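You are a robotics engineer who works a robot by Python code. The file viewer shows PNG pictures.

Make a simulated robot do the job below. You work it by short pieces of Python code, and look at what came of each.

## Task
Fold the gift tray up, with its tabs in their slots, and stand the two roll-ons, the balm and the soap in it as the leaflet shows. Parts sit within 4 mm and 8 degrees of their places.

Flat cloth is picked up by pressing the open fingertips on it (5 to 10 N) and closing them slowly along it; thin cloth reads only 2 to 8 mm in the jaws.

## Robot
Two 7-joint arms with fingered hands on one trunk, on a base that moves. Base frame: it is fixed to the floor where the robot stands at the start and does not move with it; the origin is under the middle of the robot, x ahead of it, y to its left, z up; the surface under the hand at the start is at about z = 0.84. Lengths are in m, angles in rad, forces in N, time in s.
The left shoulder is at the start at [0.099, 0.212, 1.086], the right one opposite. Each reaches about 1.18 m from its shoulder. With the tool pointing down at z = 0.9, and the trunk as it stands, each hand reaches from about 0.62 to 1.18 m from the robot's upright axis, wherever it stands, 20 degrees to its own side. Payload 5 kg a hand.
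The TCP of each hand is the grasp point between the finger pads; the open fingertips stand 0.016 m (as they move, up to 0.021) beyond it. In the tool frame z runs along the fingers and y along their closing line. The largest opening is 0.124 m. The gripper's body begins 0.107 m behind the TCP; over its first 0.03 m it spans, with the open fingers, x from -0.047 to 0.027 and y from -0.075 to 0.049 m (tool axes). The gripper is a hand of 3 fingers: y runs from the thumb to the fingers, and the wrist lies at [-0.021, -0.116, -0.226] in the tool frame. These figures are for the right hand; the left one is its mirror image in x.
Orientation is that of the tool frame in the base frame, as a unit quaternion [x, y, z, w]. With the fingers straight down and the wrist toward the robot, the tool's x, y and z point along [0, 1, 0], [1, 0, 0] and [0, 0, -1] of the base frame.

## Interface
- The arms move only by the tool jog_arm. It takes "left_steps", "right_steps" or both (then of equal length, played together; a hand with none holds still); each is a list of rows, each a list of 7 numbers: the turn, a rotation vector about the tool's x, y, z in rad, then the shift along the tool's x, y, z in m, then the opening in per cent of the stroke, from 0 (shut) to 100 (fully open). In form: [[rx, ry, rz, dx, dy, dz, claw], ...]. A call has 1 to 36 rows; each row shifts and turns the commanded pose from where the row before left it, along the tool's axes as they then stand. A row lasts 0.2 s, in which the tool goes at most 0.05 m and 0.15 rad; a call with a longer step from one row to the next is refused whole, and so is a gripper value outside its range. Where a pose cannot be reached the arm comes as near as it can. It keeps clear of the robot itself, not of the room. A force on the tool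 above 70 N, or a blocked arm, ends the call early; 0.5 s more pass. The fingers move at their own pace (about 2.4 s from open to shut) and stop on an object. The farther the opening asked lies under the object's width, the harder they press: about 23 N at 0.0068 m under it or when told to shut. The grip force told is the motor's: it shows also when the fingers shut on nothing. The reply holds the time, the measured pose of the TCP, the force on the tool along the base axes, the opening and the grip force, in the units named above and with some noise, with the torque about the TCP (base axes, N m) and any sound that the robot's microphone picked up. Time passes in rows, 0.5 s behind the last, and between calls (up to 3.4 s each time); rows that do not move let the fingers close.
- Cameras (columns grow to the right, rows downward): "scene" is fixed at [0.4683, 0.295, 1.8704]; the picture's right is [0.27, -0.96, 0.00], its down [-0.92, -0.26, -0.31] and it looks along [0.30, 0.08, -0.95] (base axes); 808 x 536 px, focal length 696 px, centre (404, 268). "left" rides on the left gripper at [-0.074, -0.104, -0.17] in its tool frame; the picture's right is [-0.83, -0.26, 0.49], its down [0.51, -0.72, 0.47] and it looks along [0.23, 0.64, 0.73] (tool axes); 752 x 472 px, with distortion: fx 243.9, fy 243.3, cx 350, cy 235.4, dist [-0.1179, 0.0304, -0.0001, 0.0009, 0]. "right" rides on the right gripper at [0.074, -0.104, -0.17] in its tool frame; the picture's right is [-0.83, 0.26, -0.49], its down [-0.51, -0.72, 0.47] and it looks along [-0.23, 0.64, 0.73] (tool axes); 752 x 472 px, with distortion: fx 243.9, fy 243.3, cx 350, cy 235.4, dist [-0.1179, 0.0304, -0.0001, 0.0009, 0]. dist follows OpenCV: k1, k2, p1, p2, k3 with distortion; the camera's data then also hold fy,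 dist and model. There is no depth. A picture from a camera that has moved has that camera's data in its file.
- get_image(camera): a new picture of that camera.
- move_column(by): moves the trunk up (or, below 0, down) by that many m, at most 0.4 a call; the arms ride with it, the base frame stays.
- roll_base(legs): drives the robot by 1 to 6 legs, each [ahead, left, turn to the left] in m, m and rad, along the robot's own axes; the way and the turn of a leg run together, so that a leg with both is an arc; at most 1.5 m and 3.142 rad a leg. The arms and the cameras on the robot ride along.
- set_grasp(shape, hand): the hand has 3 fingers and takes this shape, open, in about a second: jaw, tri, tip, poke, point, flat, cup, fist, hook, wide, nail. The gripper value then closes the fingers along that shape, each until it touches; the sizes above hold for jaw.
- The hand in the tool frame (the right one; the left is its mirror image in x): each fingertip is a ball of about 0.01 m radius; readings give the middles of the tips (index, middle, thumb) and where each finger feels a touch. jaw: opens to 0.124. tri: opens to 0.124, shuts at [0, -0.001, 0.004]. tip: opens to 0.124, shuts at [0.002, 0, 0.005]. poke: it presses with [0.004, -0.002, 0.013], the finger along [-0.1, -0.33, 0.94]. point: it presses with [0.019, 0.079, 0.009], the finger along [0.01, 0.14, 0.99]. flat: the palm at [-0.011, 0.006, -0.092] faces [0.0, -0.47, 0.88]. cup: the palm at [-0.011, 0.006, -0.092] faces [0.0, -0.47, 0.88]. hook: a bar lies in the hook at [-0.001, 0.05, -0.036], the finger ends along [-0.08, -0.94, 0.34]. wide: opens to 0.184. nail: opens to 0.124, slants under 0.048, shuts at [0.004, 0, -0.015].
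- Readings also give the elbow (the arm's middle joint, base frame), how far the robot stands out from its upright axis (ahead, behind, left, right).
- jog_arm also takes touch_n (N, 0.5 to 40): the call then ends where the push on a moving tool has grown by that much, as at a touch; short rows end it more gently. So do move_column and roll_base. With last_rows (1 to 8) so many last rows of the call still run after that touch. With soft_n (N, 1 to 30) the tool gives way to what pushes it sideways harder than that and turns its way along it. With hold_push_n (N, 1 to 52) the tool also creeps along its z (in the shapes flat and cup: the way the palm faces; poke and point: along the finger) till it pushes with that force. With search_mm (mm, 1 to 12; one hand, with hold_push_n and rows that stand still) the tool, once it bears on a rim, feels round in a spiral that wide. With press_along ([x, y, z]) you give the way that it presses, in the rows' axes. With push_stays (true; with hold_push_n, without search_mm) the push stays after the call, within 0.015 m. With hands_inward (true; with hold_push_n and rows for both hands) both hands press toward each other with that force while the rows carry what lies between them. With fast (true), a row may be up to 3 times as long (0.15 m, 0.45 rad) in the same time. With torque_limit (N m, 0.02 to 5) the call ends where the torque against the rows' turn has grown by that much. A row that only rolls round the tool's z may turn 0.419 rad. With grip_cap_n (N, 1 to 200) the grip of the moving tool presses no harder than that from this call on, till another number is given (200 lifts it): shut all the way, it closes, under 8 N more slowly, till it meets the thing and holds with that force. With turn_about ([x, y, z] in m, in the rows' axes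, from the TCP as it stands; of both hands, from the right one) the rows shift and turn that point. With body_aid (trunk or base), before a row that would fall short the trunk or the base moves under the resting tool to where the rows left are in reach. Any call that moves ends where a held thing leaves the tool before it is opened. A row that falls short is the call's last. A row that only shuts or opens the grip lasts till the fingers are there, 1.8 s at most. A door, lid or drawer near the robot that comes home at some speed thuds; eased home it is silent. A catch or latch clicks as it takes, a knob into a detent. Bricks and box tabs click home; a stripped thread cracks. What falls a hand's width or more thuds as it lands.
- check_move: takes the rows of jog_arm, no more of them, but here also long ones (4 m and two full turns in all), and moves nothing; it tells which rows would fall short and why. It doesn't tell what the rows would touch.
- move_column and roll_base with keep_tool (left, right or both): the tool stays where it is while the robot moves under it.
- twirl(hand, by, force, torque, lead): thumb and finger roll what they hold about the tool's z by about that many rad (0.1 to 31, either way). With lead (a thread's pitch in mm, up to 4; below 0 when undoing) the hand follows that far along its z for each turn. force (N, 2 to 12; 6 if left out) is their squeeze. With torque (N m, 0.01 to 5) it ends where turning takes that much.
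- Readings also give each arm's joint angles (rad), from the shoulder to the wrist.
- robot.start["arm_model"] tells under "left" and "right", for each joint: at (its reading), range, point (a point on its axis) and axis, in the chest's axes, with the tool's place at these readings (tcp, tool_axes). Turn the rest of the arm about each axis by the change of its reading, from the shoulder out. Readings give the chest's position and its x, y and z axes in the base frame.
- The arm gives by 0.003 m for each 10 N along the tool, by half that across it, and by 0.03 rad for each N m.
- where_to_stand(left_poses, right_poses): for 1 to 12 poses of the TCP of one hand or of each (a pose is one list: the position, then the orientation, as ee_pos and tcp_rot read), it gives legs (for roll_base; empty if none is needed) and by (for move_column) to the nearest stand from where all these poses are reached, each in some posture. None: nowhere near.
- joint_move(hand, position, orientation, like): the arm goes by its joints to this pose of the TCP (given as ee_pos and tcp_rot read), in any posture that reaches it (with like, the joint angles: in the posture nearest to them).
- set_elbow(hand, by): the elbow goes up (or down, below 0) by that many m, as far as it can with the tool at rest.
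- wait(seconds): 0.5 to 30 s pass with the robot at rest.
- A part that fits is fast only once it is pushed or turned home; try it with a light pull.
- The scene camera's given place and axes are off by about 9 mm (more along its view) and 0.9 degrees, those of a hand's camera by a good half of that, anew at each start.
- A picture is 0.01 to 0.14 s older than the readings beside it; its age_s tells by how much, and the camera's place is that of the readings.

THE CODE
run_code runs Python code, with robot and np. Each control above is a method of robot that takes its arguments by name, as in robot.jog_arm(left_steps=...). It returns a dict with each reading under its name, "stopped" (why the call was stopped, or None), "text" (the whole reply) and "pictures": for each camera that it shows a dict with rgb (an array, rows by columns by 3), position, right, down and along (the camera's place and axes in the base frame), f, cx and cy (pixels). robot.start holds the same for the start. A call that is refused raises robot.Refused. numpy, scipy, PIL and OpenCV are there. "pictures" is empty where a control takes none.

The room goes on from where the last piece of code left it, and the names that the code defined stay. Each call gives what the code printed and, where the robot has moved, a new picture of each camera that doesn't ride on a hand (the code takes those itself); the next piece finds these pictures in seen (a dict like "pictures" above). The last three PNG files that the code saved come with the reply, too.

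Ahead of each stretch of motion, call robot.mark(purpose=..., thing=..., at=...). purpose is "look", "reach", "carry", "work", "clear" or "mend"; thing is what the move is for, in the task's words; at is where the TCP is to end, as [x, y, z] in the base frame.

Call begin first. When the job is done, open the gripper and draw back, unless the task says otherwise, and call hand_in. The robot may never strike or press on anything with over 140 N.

Request:
begin()

```text
The code runs in /workdir/runs/start0.
t: 0.0
left_ee_pos: [0.4968, 0.5725, 1.1241]
left_tcp_rot: [0.707, 0.707, 0.0, 0.0]
left_force: [0.0, 0.2, 0.6]
left_wrist_torque: [0.0, 0.0, -0.02]
left_opening: 0.1236
left_grasp_force: 0.0
left_shape: jaw
left_fingertips: [[-0.0087, 0.0707, 0.0036], [0.0164, 0.0713, 0.0051], [-0.0001, -0.0717, 0.0017]]
left_joint angles: [0.602, 1.339, 0.909, 2.046, 1.508, -1.848, 0.3]
left_elbow: [0.1206, 0.6832, 1.0046]
right_ee_pos: [0.6722, 0.0629, 1.0982]
right_tcp_rot: [0.707, 0.707, 0.0, 0.0]
right_force: [-0.6, 0.1, -0.3]
right_wrist_torque: [-0.01, 0.0, 0.0]
right_opening: 0.1237
right_grasp_force: 0.1
right_shape: jaw
right_fingertips: [[0.0097, 0.0709, 0.0039], [-0.0157, 0.0722, 0.005], [-0.0002, -0.072, 0.0022]]
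right_joint angles: [2.215, 0.351, -1.04, 1.958, 1.08, -2.011, 1.335]
right_elbow: [0.5609, -0.3439, 1.1112]
trunk travel left (down, up): [-0.275, 0.288]
robot x, y, heading: [-0.0029, -0.0001, 0.002]
stands out: [0.767, 0.297, 0.762, 0.432]
chest position: [0.0817, 0.0002, 1.0968]
chest axes: [[0.8074, 0.0, -0.59], [0.0, 1.0, 0.0], [0.59, 0.0, 0.8074]]
at 0 s; pictures: scene
```

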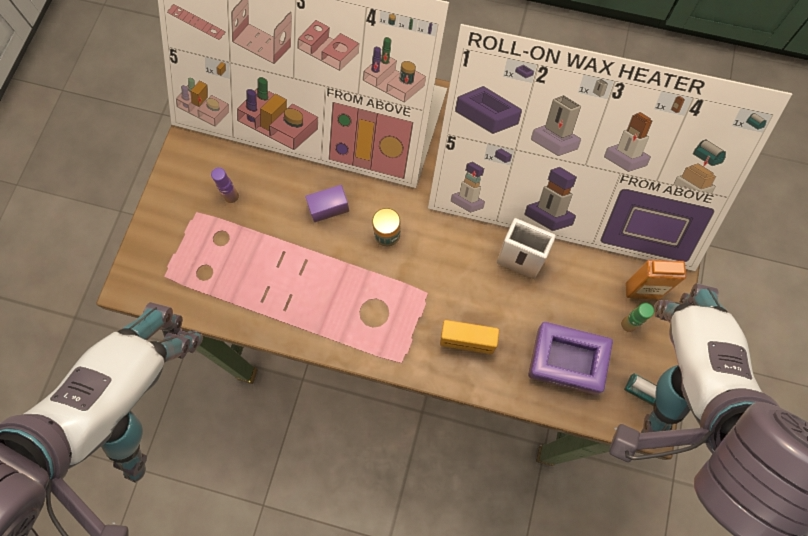

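```python
from PIL import Image
import numpy as np, cv2
print(robot.start.keys())
print(robot.start['arm_model'])
def save(p,name,scale=1,box=None):
    im=Image.fromarray(p['rgb'] if isinstance(p,dict) else p)
    if box: im=im.crop(box)
    if scale!=1: im=im.resize((int(im.width*scale),int(im.height*scale)),Image.LANCZOS)
    im.save(name)
S0=robot.get_image(camera='scene')
print(S0.keys())
s=S0['pictures']['scene']
print({k:v for k,v in s.items() if k!='rgb'})
L0=robot.get_image(camera='left')['pictures']['left']
R0=robot.get_image(camera='right')['pictures']['right']
print({k:v for k,v in L0.items() if k!='rgb'})
save(s,'a.png',4,(150,0,460,200))
save(L0,'l.png',2)
save(R0,'r.png',2)
```

```text
dict_keys(['stopped', 'text', 't', 'left_ee_pos', 'left_tcp_rot', 'left_force', 'left_wrist_torque', 'left_opening', 'left_grasp_force', 'left_shape', 'left_fingertips', 'left_joint angles', 'left_elbow', 'right_ee_pos', 'right_tcp_rot', 'right_force', 'right_wrist_torque', 'right_opening', 'right_grasp_force', 'right_shape', 'right_fingertips', 'right_joint angles', 'right_elbow', 'trunk travel left (down, up)', 'robot x, y, heading', 'stands out', 'chest position', 'chest axes', 'pictures', 'arm_model'])
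{'left': {'at': [0.60284, 1.33937, 0.90949, 2.04518, 1.50796, -1.849, 0.2995], 'range': [[-1.15192, 2.96706], [-0.40143, 2.56563], [-2.56563, 2.56563], [0.03491, 2.51327], [-2.86234, 2.86234], [-2.00713, 2.00713], [-3.00197, 3.00197]], 'point': [[0.02, 0.1279, 0.0], [0.02, 0.2117, 0.0], [0.0387, 0.3514, -0.0271], [0.0847, 0.6839, -0.0552], [0.0905, 0.6779, 0.0904], [0.0915, 0.5927, 0.3784], [0.1441, 0.5927, 0.3624]], 'axis': [[0.0, -1.0, 0.0], [0.8237, 0.0, 0.567], [-0.13, -0.9733, 0.1889], [0.989, -0.1409, -0.045], [-0.0032, 0.2836, -0.9589], [-0.0855, -0.9555, -0.2823], [-0.9571, 0.0001, 0.2897]], 'slides': [False, False, False, False, False, False, False], 'tcp': [0.318, 0.5713, 0.2646], 'tool_axes': [[0.0001, 1.0, -0.0001], [0.8074, 0.0, 0.5901], [0.5901, -0.0001, -0.8074]]}, 'right': {'at': [2.21465, 0.35029, -1.04074, 1.95808, 1.08018, -2.0101, 1.33465], 'range': [[-1.15192, 2.96706], [-0.40143, 2.56563], [-2.56563, 2.56563], [0.03491, 2.51327], [-2.86234, 2.86234], [-2.00713, 2.00713], [-3.00197, 3.00197]], 'point': [[0.02, -0.128, 0.0], [0.02, -0.2117, 0.0], [0.1278, -0.261, 0.0809], [0.377, -0.3468, 0.2906], [0.3522, -0.2229, 0.3634], [0.2485, 0.0413, 0.4613], [0.3011, 0.0413, 0.4454]], 'axis': [[0.0, -1.0, 0.0], [0.6003, 0.0, -0.7998], [0.7512, -0.3432, 0.5639], [-0.6567, -0.4749, 0.5858], [-0.3454, 0.88, 0.3261], [0.2819, -0.2342, 0.9304], [0.957, -0.0001, -0.29]], 'slides': [False, False, False, False, False, False, False], 'tcp': [0.475, 0.0627, 0.3475], 'tool_axes': [[0.0002, 1.0, 0.0002], [0.8075, -0.0003, 0.5898], [0.5898, 0.0001, -0.8075]]}}
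dict_keys(['stopped', 'text', 'taken', 'pictures'])
{'position': array([0.4683, 0.295 , 1.8704]), 'right': array([ 0.2717, -0.9624,  0.    ]), 'down': array([-0.9157, -0.2585, -0.3078]), 'along': array([ 0.2962,  0.0836, -0.9515]), 'f': 696.1, 'cx': 404.0, 'cy': 268.0, 'age_s': 0.113}
{'position': array([0.3924, 0.4976, 1.2948]), 'right': array([-0.2625, -0.8301, -0.492 ]), 'down': array([-0.7213,  0.5075, -0.4713]), 'along': array([ 0.641 ,  0.2312, -0.7319]), 'f': 243.9, 'cx': 350.0, 'cy': 235.4, 'fy': 243.3, 'dist': array([-1.179e-01,  3.040e-02, -1.000e-04,  9.000e-04,  0.000e+00]), 'model': 'radial', 'age_s': 0.117}
at 0 s; pictures: a.png, l.png, r.png
```

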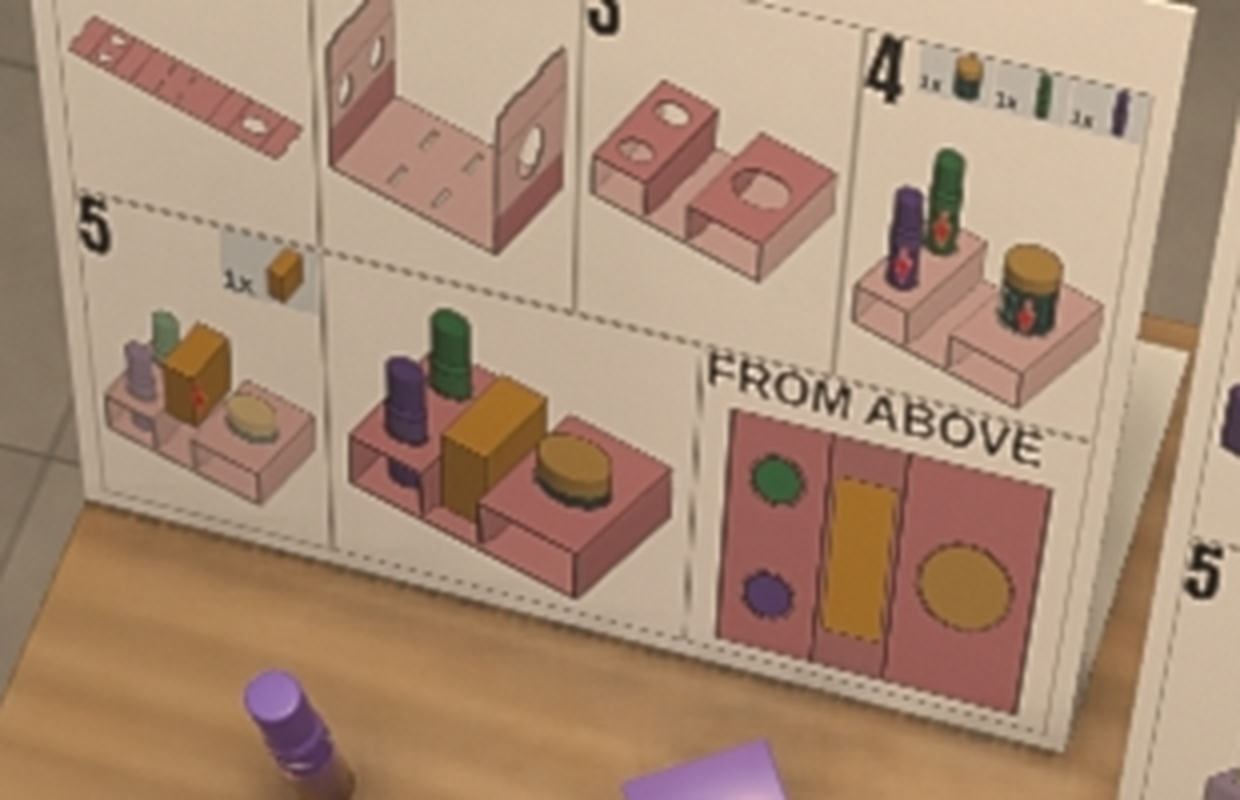

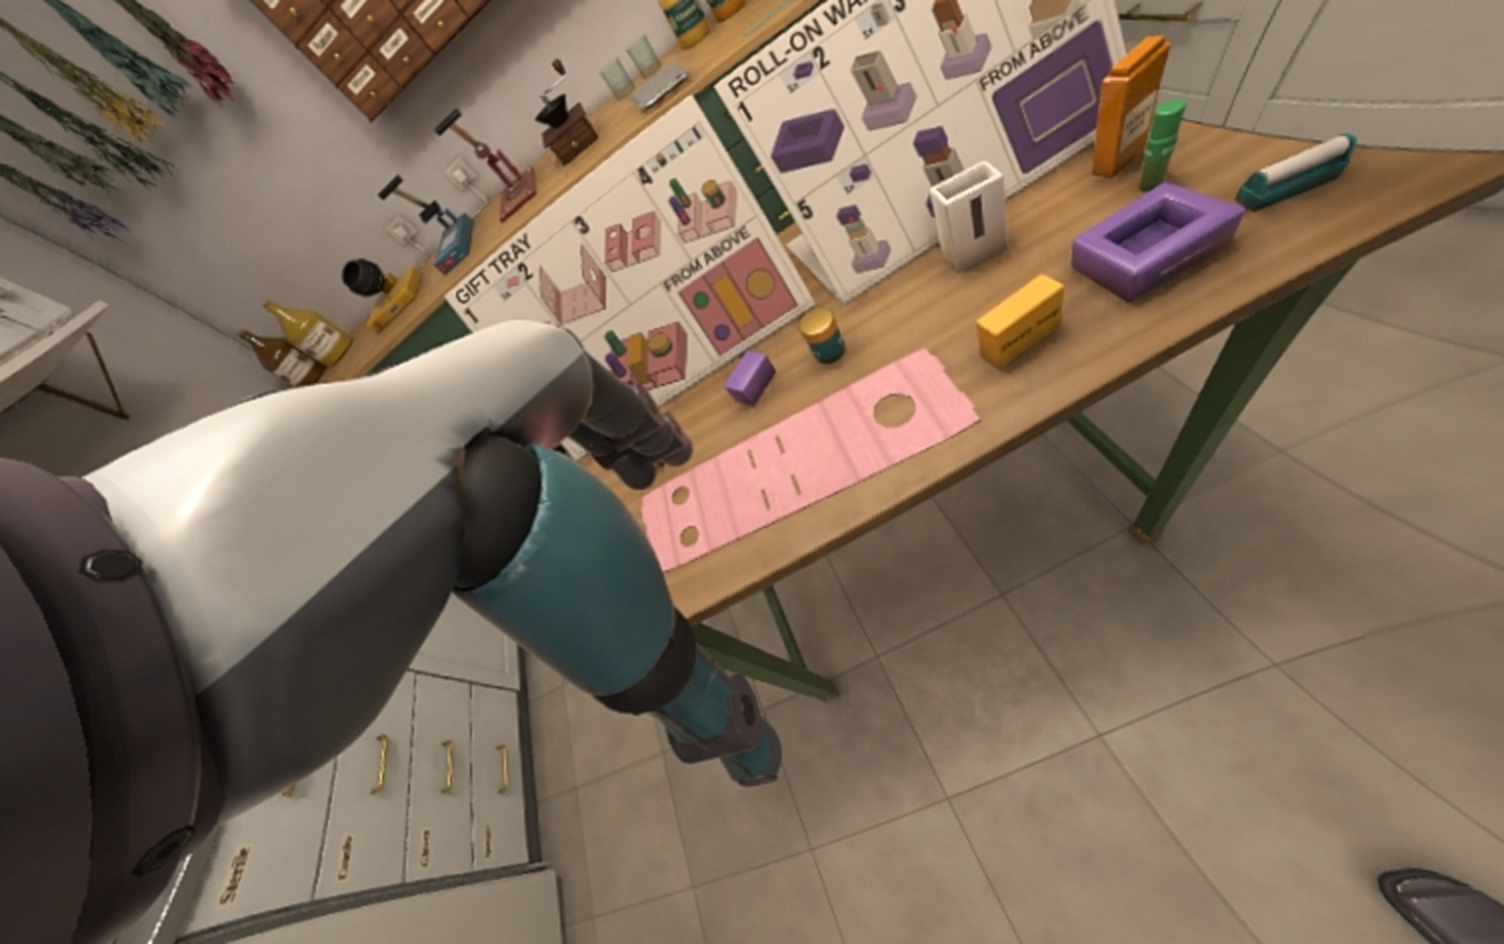

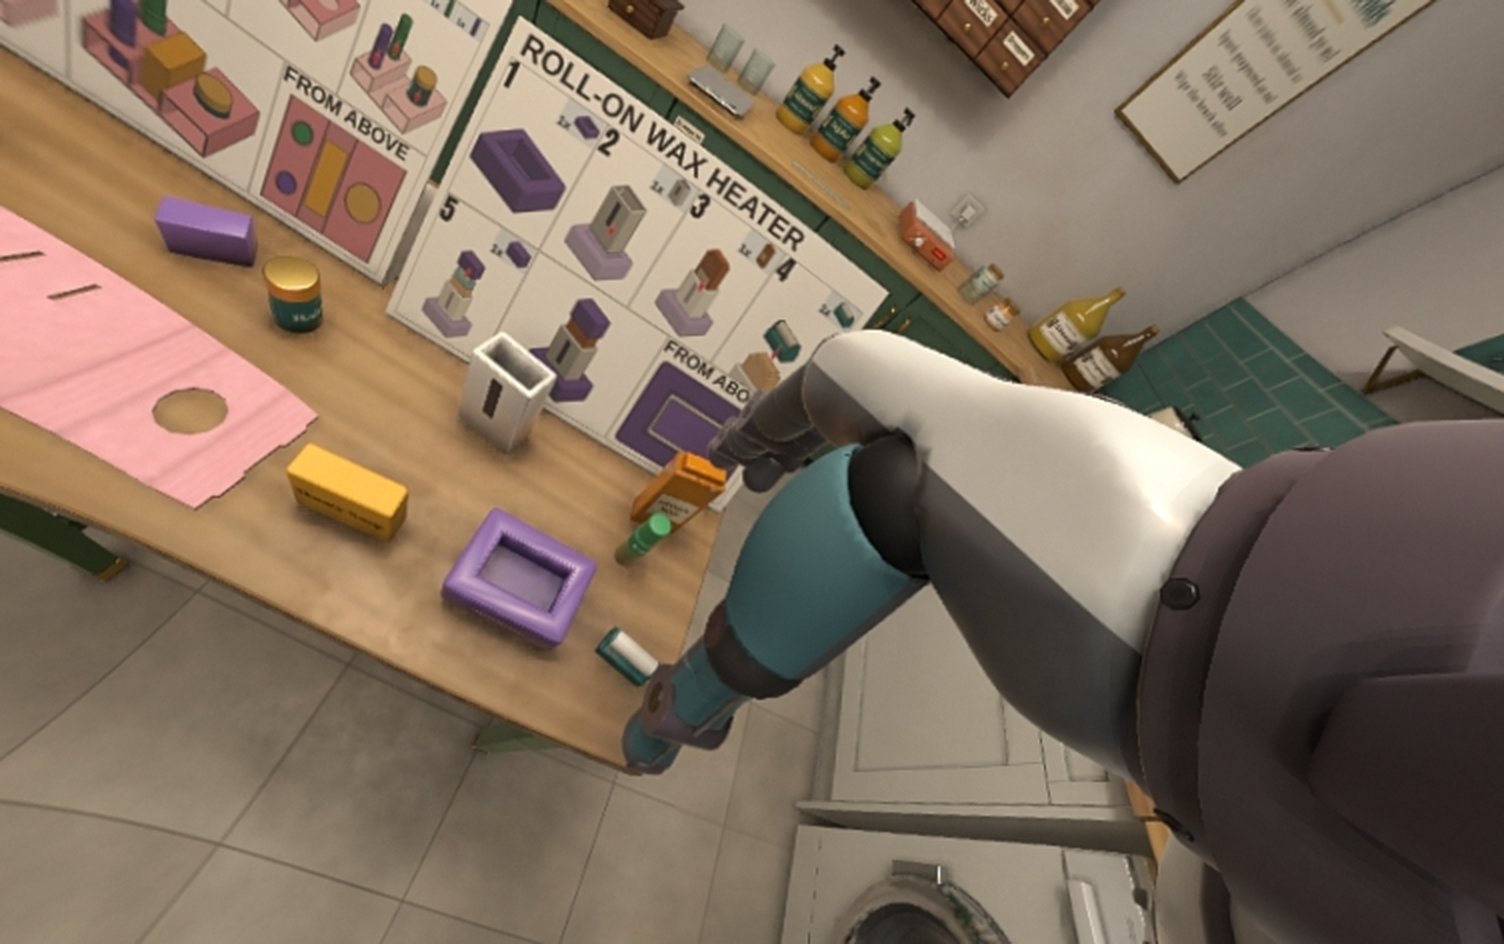

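```python
def grab(cam,n=6):
    ps=[robot.get_image(camera=cam)['pictures'][cam] for _ in range(n)]
    p=dict(ps[-1]); p['rgb']=np.mean([q['rgb'].astype(float) for q in ps],0).round().astype(np.uint8)
    for k in ['position','right','down','along']: p[k]=np.mean([q[k] for q in ps],0)
    return p
def camR(p):
    M=np.array([p['right'],p['down'],p['along']],float)
    U,_,Vt=np.linalg.svd(M); return U@Vt
def proj(p,P):
    P=np.asarray(P,float); sh=P.shape[:-1]; P=P.reshape(-1,3)
    c=(P-p['position'])@camR(p).T
    x=c[:,0]/c[:,2]; y=c[:,1]/c[:,2]
    if 'dist' in p:
        k1,k2,p1,p2,k3=p['dist']; r2=x*x+y*y; g=1+k1*r2+k2*r2*r2+k3*r2**3
        x,y=x*g+2*p1*x*y+p2*(r2+2*x*x), y*g+p1*(r2+2*y*y)+2*p2*x*y
    return np.stack([p['f']*x+p['cx'],p.get('fy',p['f'])*y+p['cy']],-1).reshape(sh+(2,))
def ray(p,uv):
    u,v=uv; x=(u-p['cx'])/p['f']; y=(v-p['cy'])/p.get('fy',p['f'])
    if 'dist' in p:
        k1,k2,p1,p2,k3=p['dist']; x0,y0=x,y
        for _ in range(60):
            r2=x*x+y*y; g=1+k1*r2+k2*r2*r2+k3*r2**3
            x,y=(x0-2*p1*x*y-p2*(r2+2*x*x))/g,(y0-p1*(r2+2*y*y)-2*p2*x*y)/g
    d=np.array([x,y,1.])@camR(p); return d/np.linalg.norm(d)
def hit(p,uv,z):
    d=ray(p,uv); o=np.array(p['position']); return o+d*(z-o[2])/d[2]
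def tri(*obs):
    A=np.zeros((3,3));b=np.zeros(3)
    for p,uv in obs:
        d=ray(p,uv);M=np.eye(3)-np.outer(d,d);A+=M;b+=M@p['position']
    X=np.linalg.solve(A,b)
    return X,[np.round(proj(p,X)-np.array(uv),1) for p,uv in obs]
def ortho(p,z,x0,x1,y0,y1,res=0.0005,grid=0.05):
    xs=np.arange(x1,x0,-res); ys=np.arange(y1,y0,-res)
    X,Y=np.meshgrid(xs,ys,indexing='ij')
    uv=proj(p,np.stack([X,Y,np.full_like(X,z)],-1)).astype(np.float32)
    im=cv2.remap(p['rgb'],uv[...,0],uv[...,1],cv2.INTER_CUBIC)
    if grid:
        for x in np.arange(np.ceil(x0/grid)*grid,x1,grid):
            r=int(round((x1-x)/res)); cv2.line(im,(0,r),(12,r),(255,255,0),1); cv2.putText(im,'%.2f'%x,(14,r+4),0,0.45,(255,255,0),1)
        for y in np.arange(np.ceil(y0/grid)*grid,y1,grid):
            c=int(round((y1-y)/res)); cv2.line(im,(c,0),(c,12),(255,255,0),1); cv2.putText(im,'%.2f'%y,(c-16,26),0,0.45,(255,255,0),1)
    return im
s0=grab('scene',10); l0=grab('left',10); r0=grab('right',10)
save(ortho(s0,0.84,0.58,1.05,-0.15,0.8,0.0006),'a.png')
save(s0,'b.png',5,(155,195,440,375))
save(l0,'c.png',6,(215,40,420,220))
```

```text
at 0 s; pictures: a.png, b.png, c.png
```

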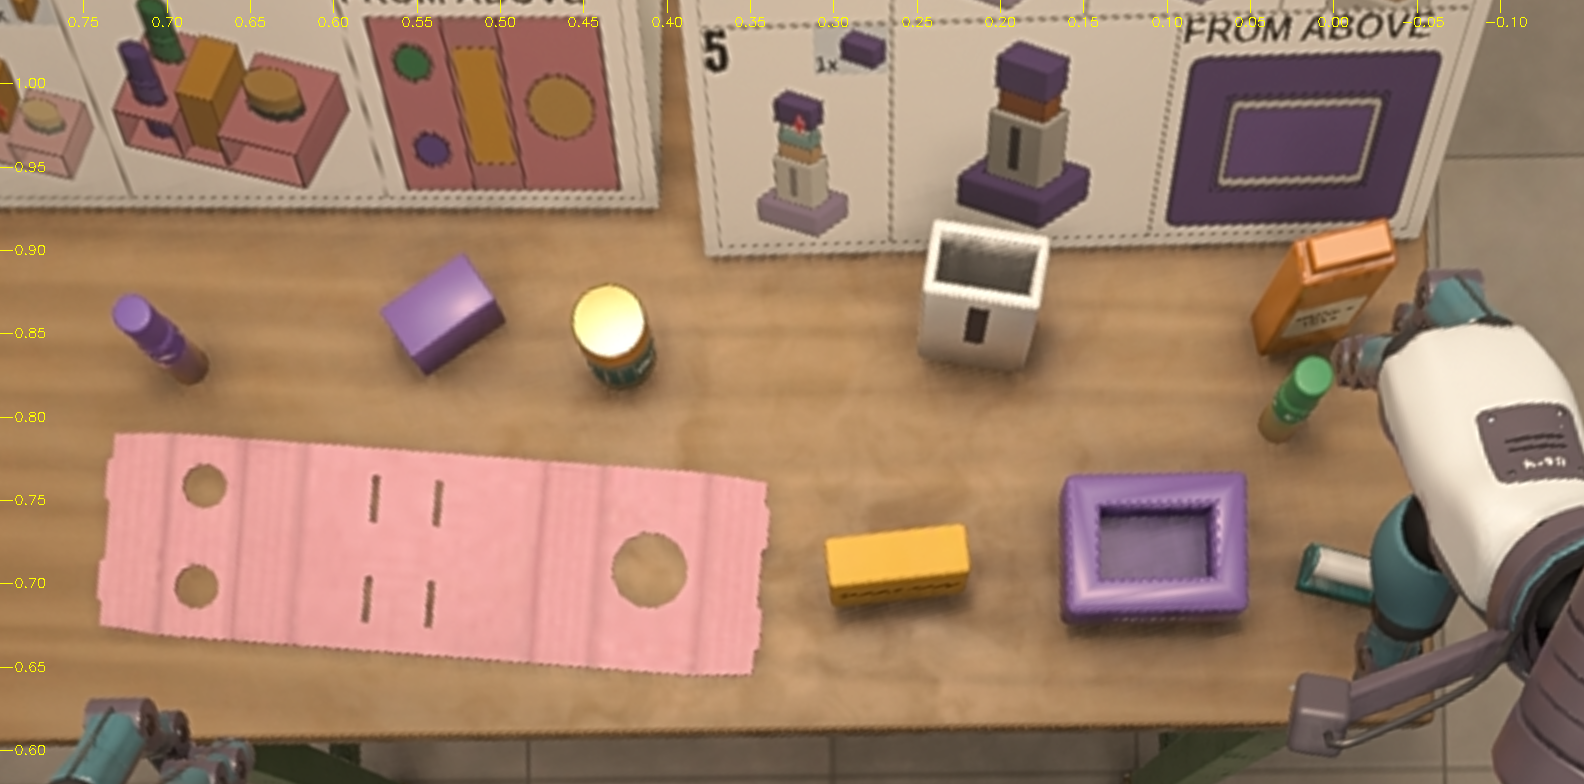

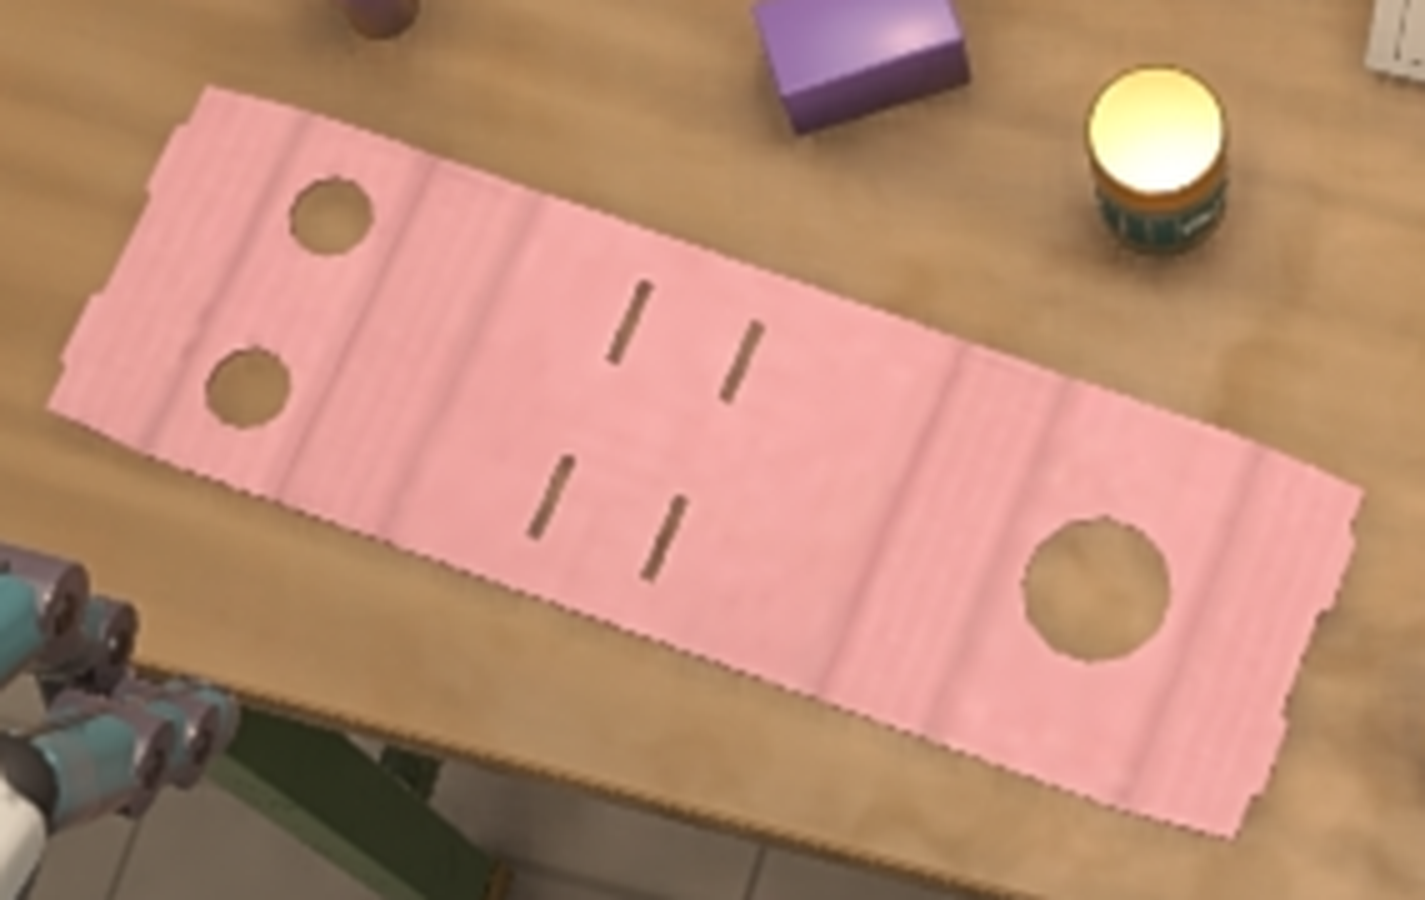

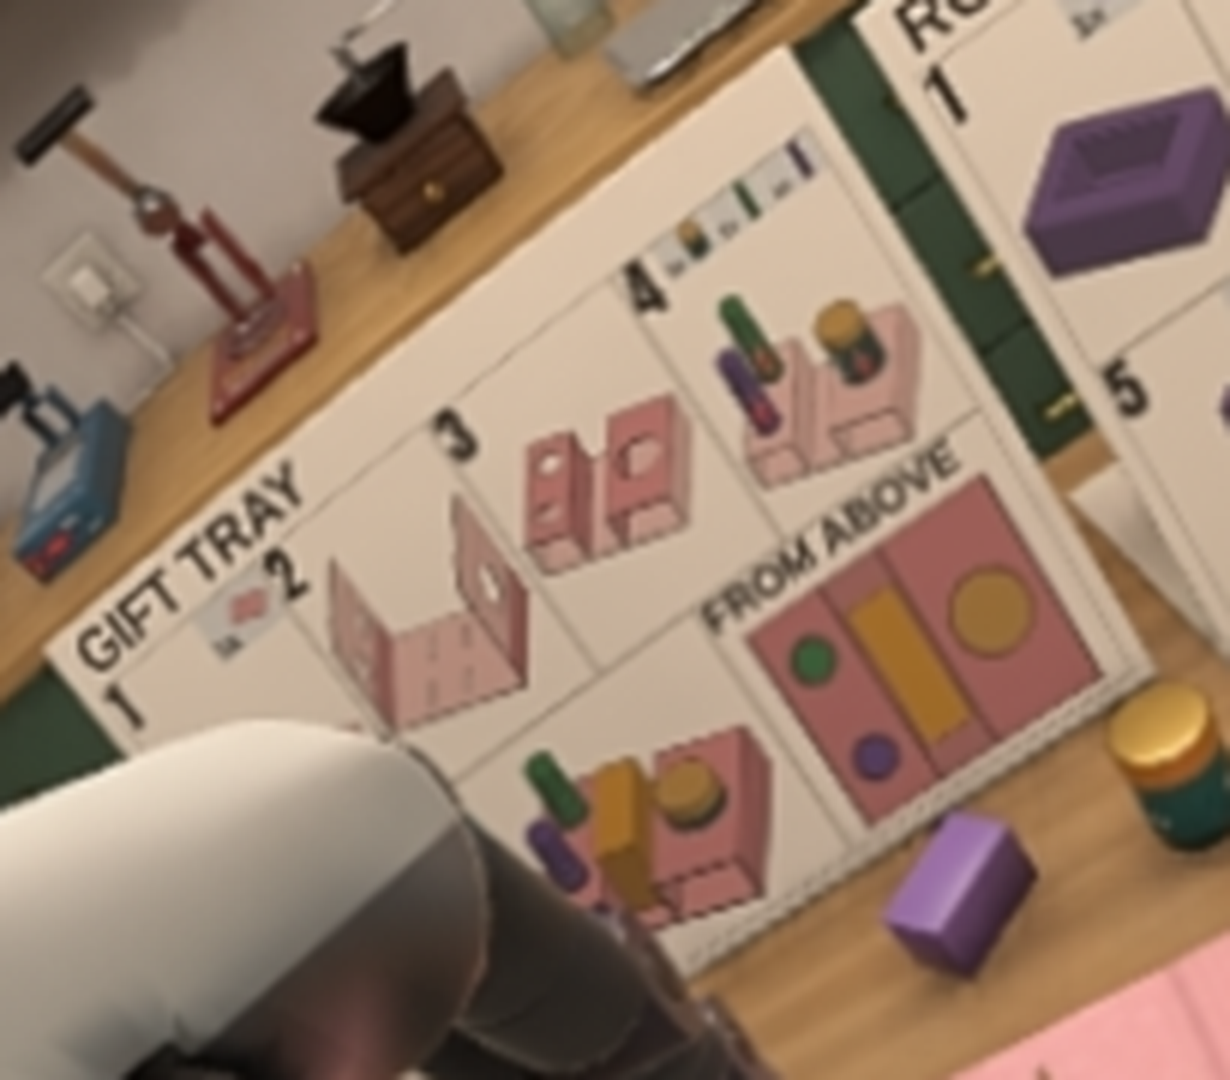

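```python
def enh(im,g=3):
    f=im.astype(float); b=cv2.GaussianBlur(f,(0,0),25); return np.clip(b+(f-b)*g,0,255).astype(np.uint8)
save(enh(ortho(s0,0.84,0.62,0.90,0.30,0.78,0.0003,0.02),2),'a.png')
save(enh(ortho(l0,0.84,0.62,0.90,0.30,0.78,0.0003,0.02),2),'b.png')
save(enh(ortho(r0,0.84,0.62,0.90,0.30,0.78,0.0003,0.02),2),'c.png')
```

```text
at 0 s; pictures: a.png, b.png, c.png
```

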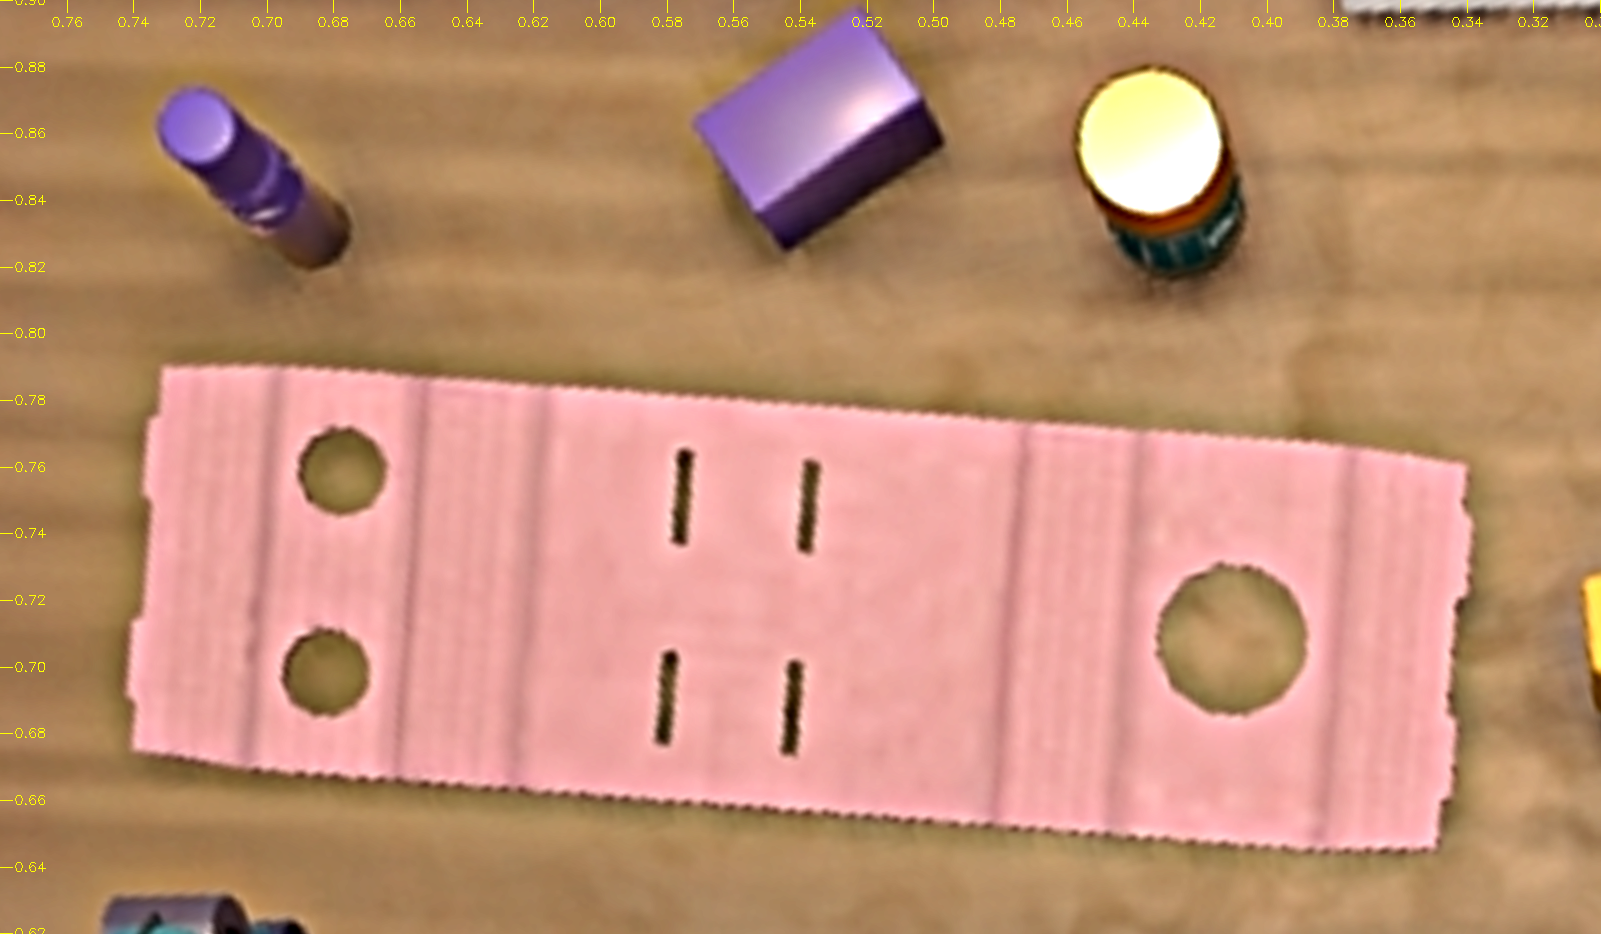

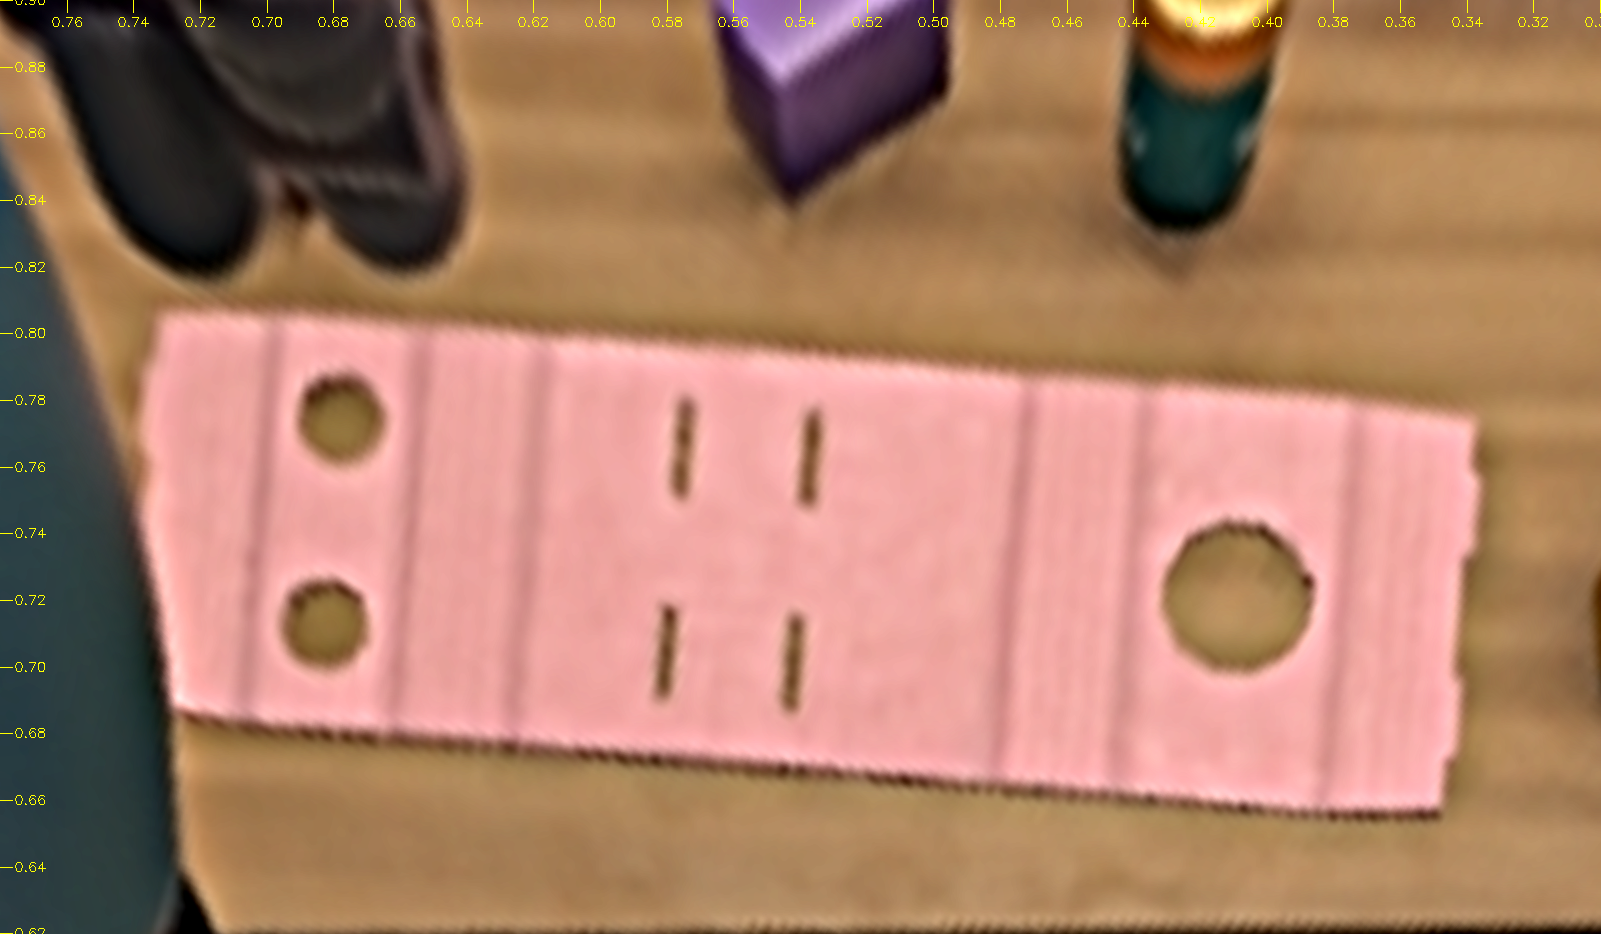

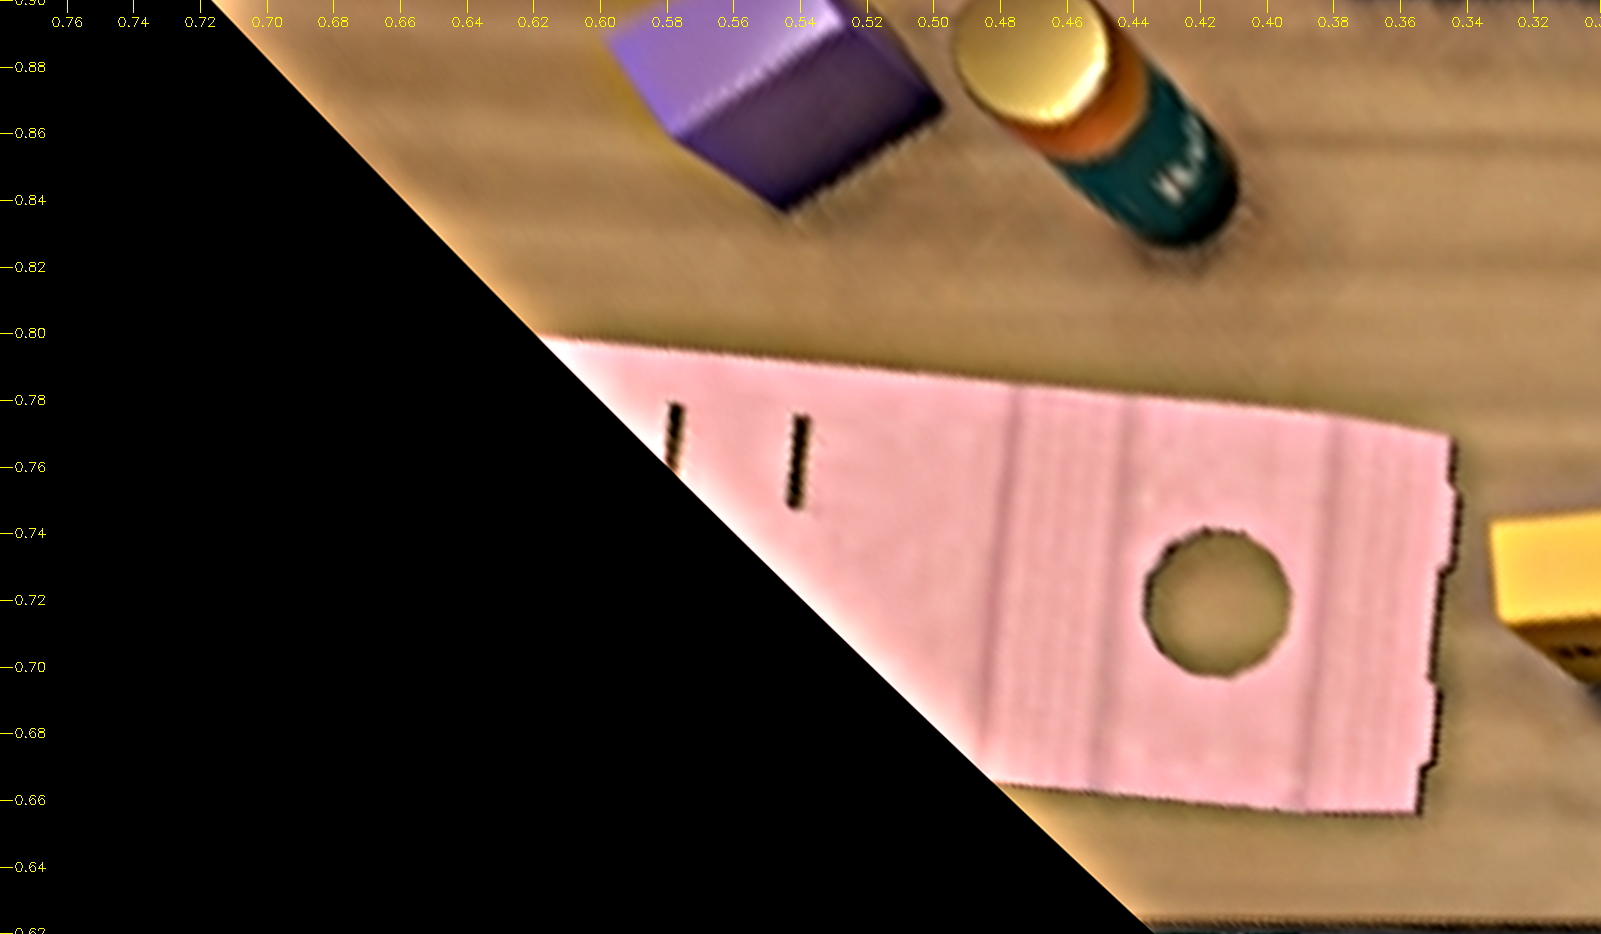

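```python
def ortho2(p,z,x0,x1,y0,y1,res,grid):
    im=ortho(p,z,x0,x1,y0,y1,res,grid)
    xs=np.arange(x1,x0,-res); ys=np.arange(y1,y0,-res)
    X,Y=np.meshgrid(xs,ys,indexing='ij')
    c=(np.stack([X,Y,np.full_like(X,z)],-1)-p['position'])@camR(p).T
    im[c[...,2]<0.05]=0
    return im
a=ortho2(l0,0.0,-1.0,1.5,-1.2,2.2,0.004,0.2); b=ortho2(r0,0.0,-1.0,1.5,-1.2,2.2,0.004,0.2); c=ortho2(s0,0.0,-1.0,1.5,-1.2,2.2,0.004,0.2)
save(np.vstack([np.hstack([a,b]),np.hstack([c,c*0])]),'a.png')
# leaflet top view
src=np.float32([[150+733/4,410/4],[150+1052/4,489/4],[150+1017/4,713/4],[150+716/4,636/4]])-0.5
dst=np.float32([[100,100],[100+143*6,100],[100+143*6,100+120*6],[100,100+120*6]])
H=cv2.getPerspectiveTransform(src,dst)
save(cv2.warpPerspective(s0['rgb'],H,(1060,920),flags=cv2.INTER_CUBIC),'b.png')
save(r0,'c.png',6,(0,0,260,180))
```

```text
at 0 s; pictures: a.png, b.png, c.png
```

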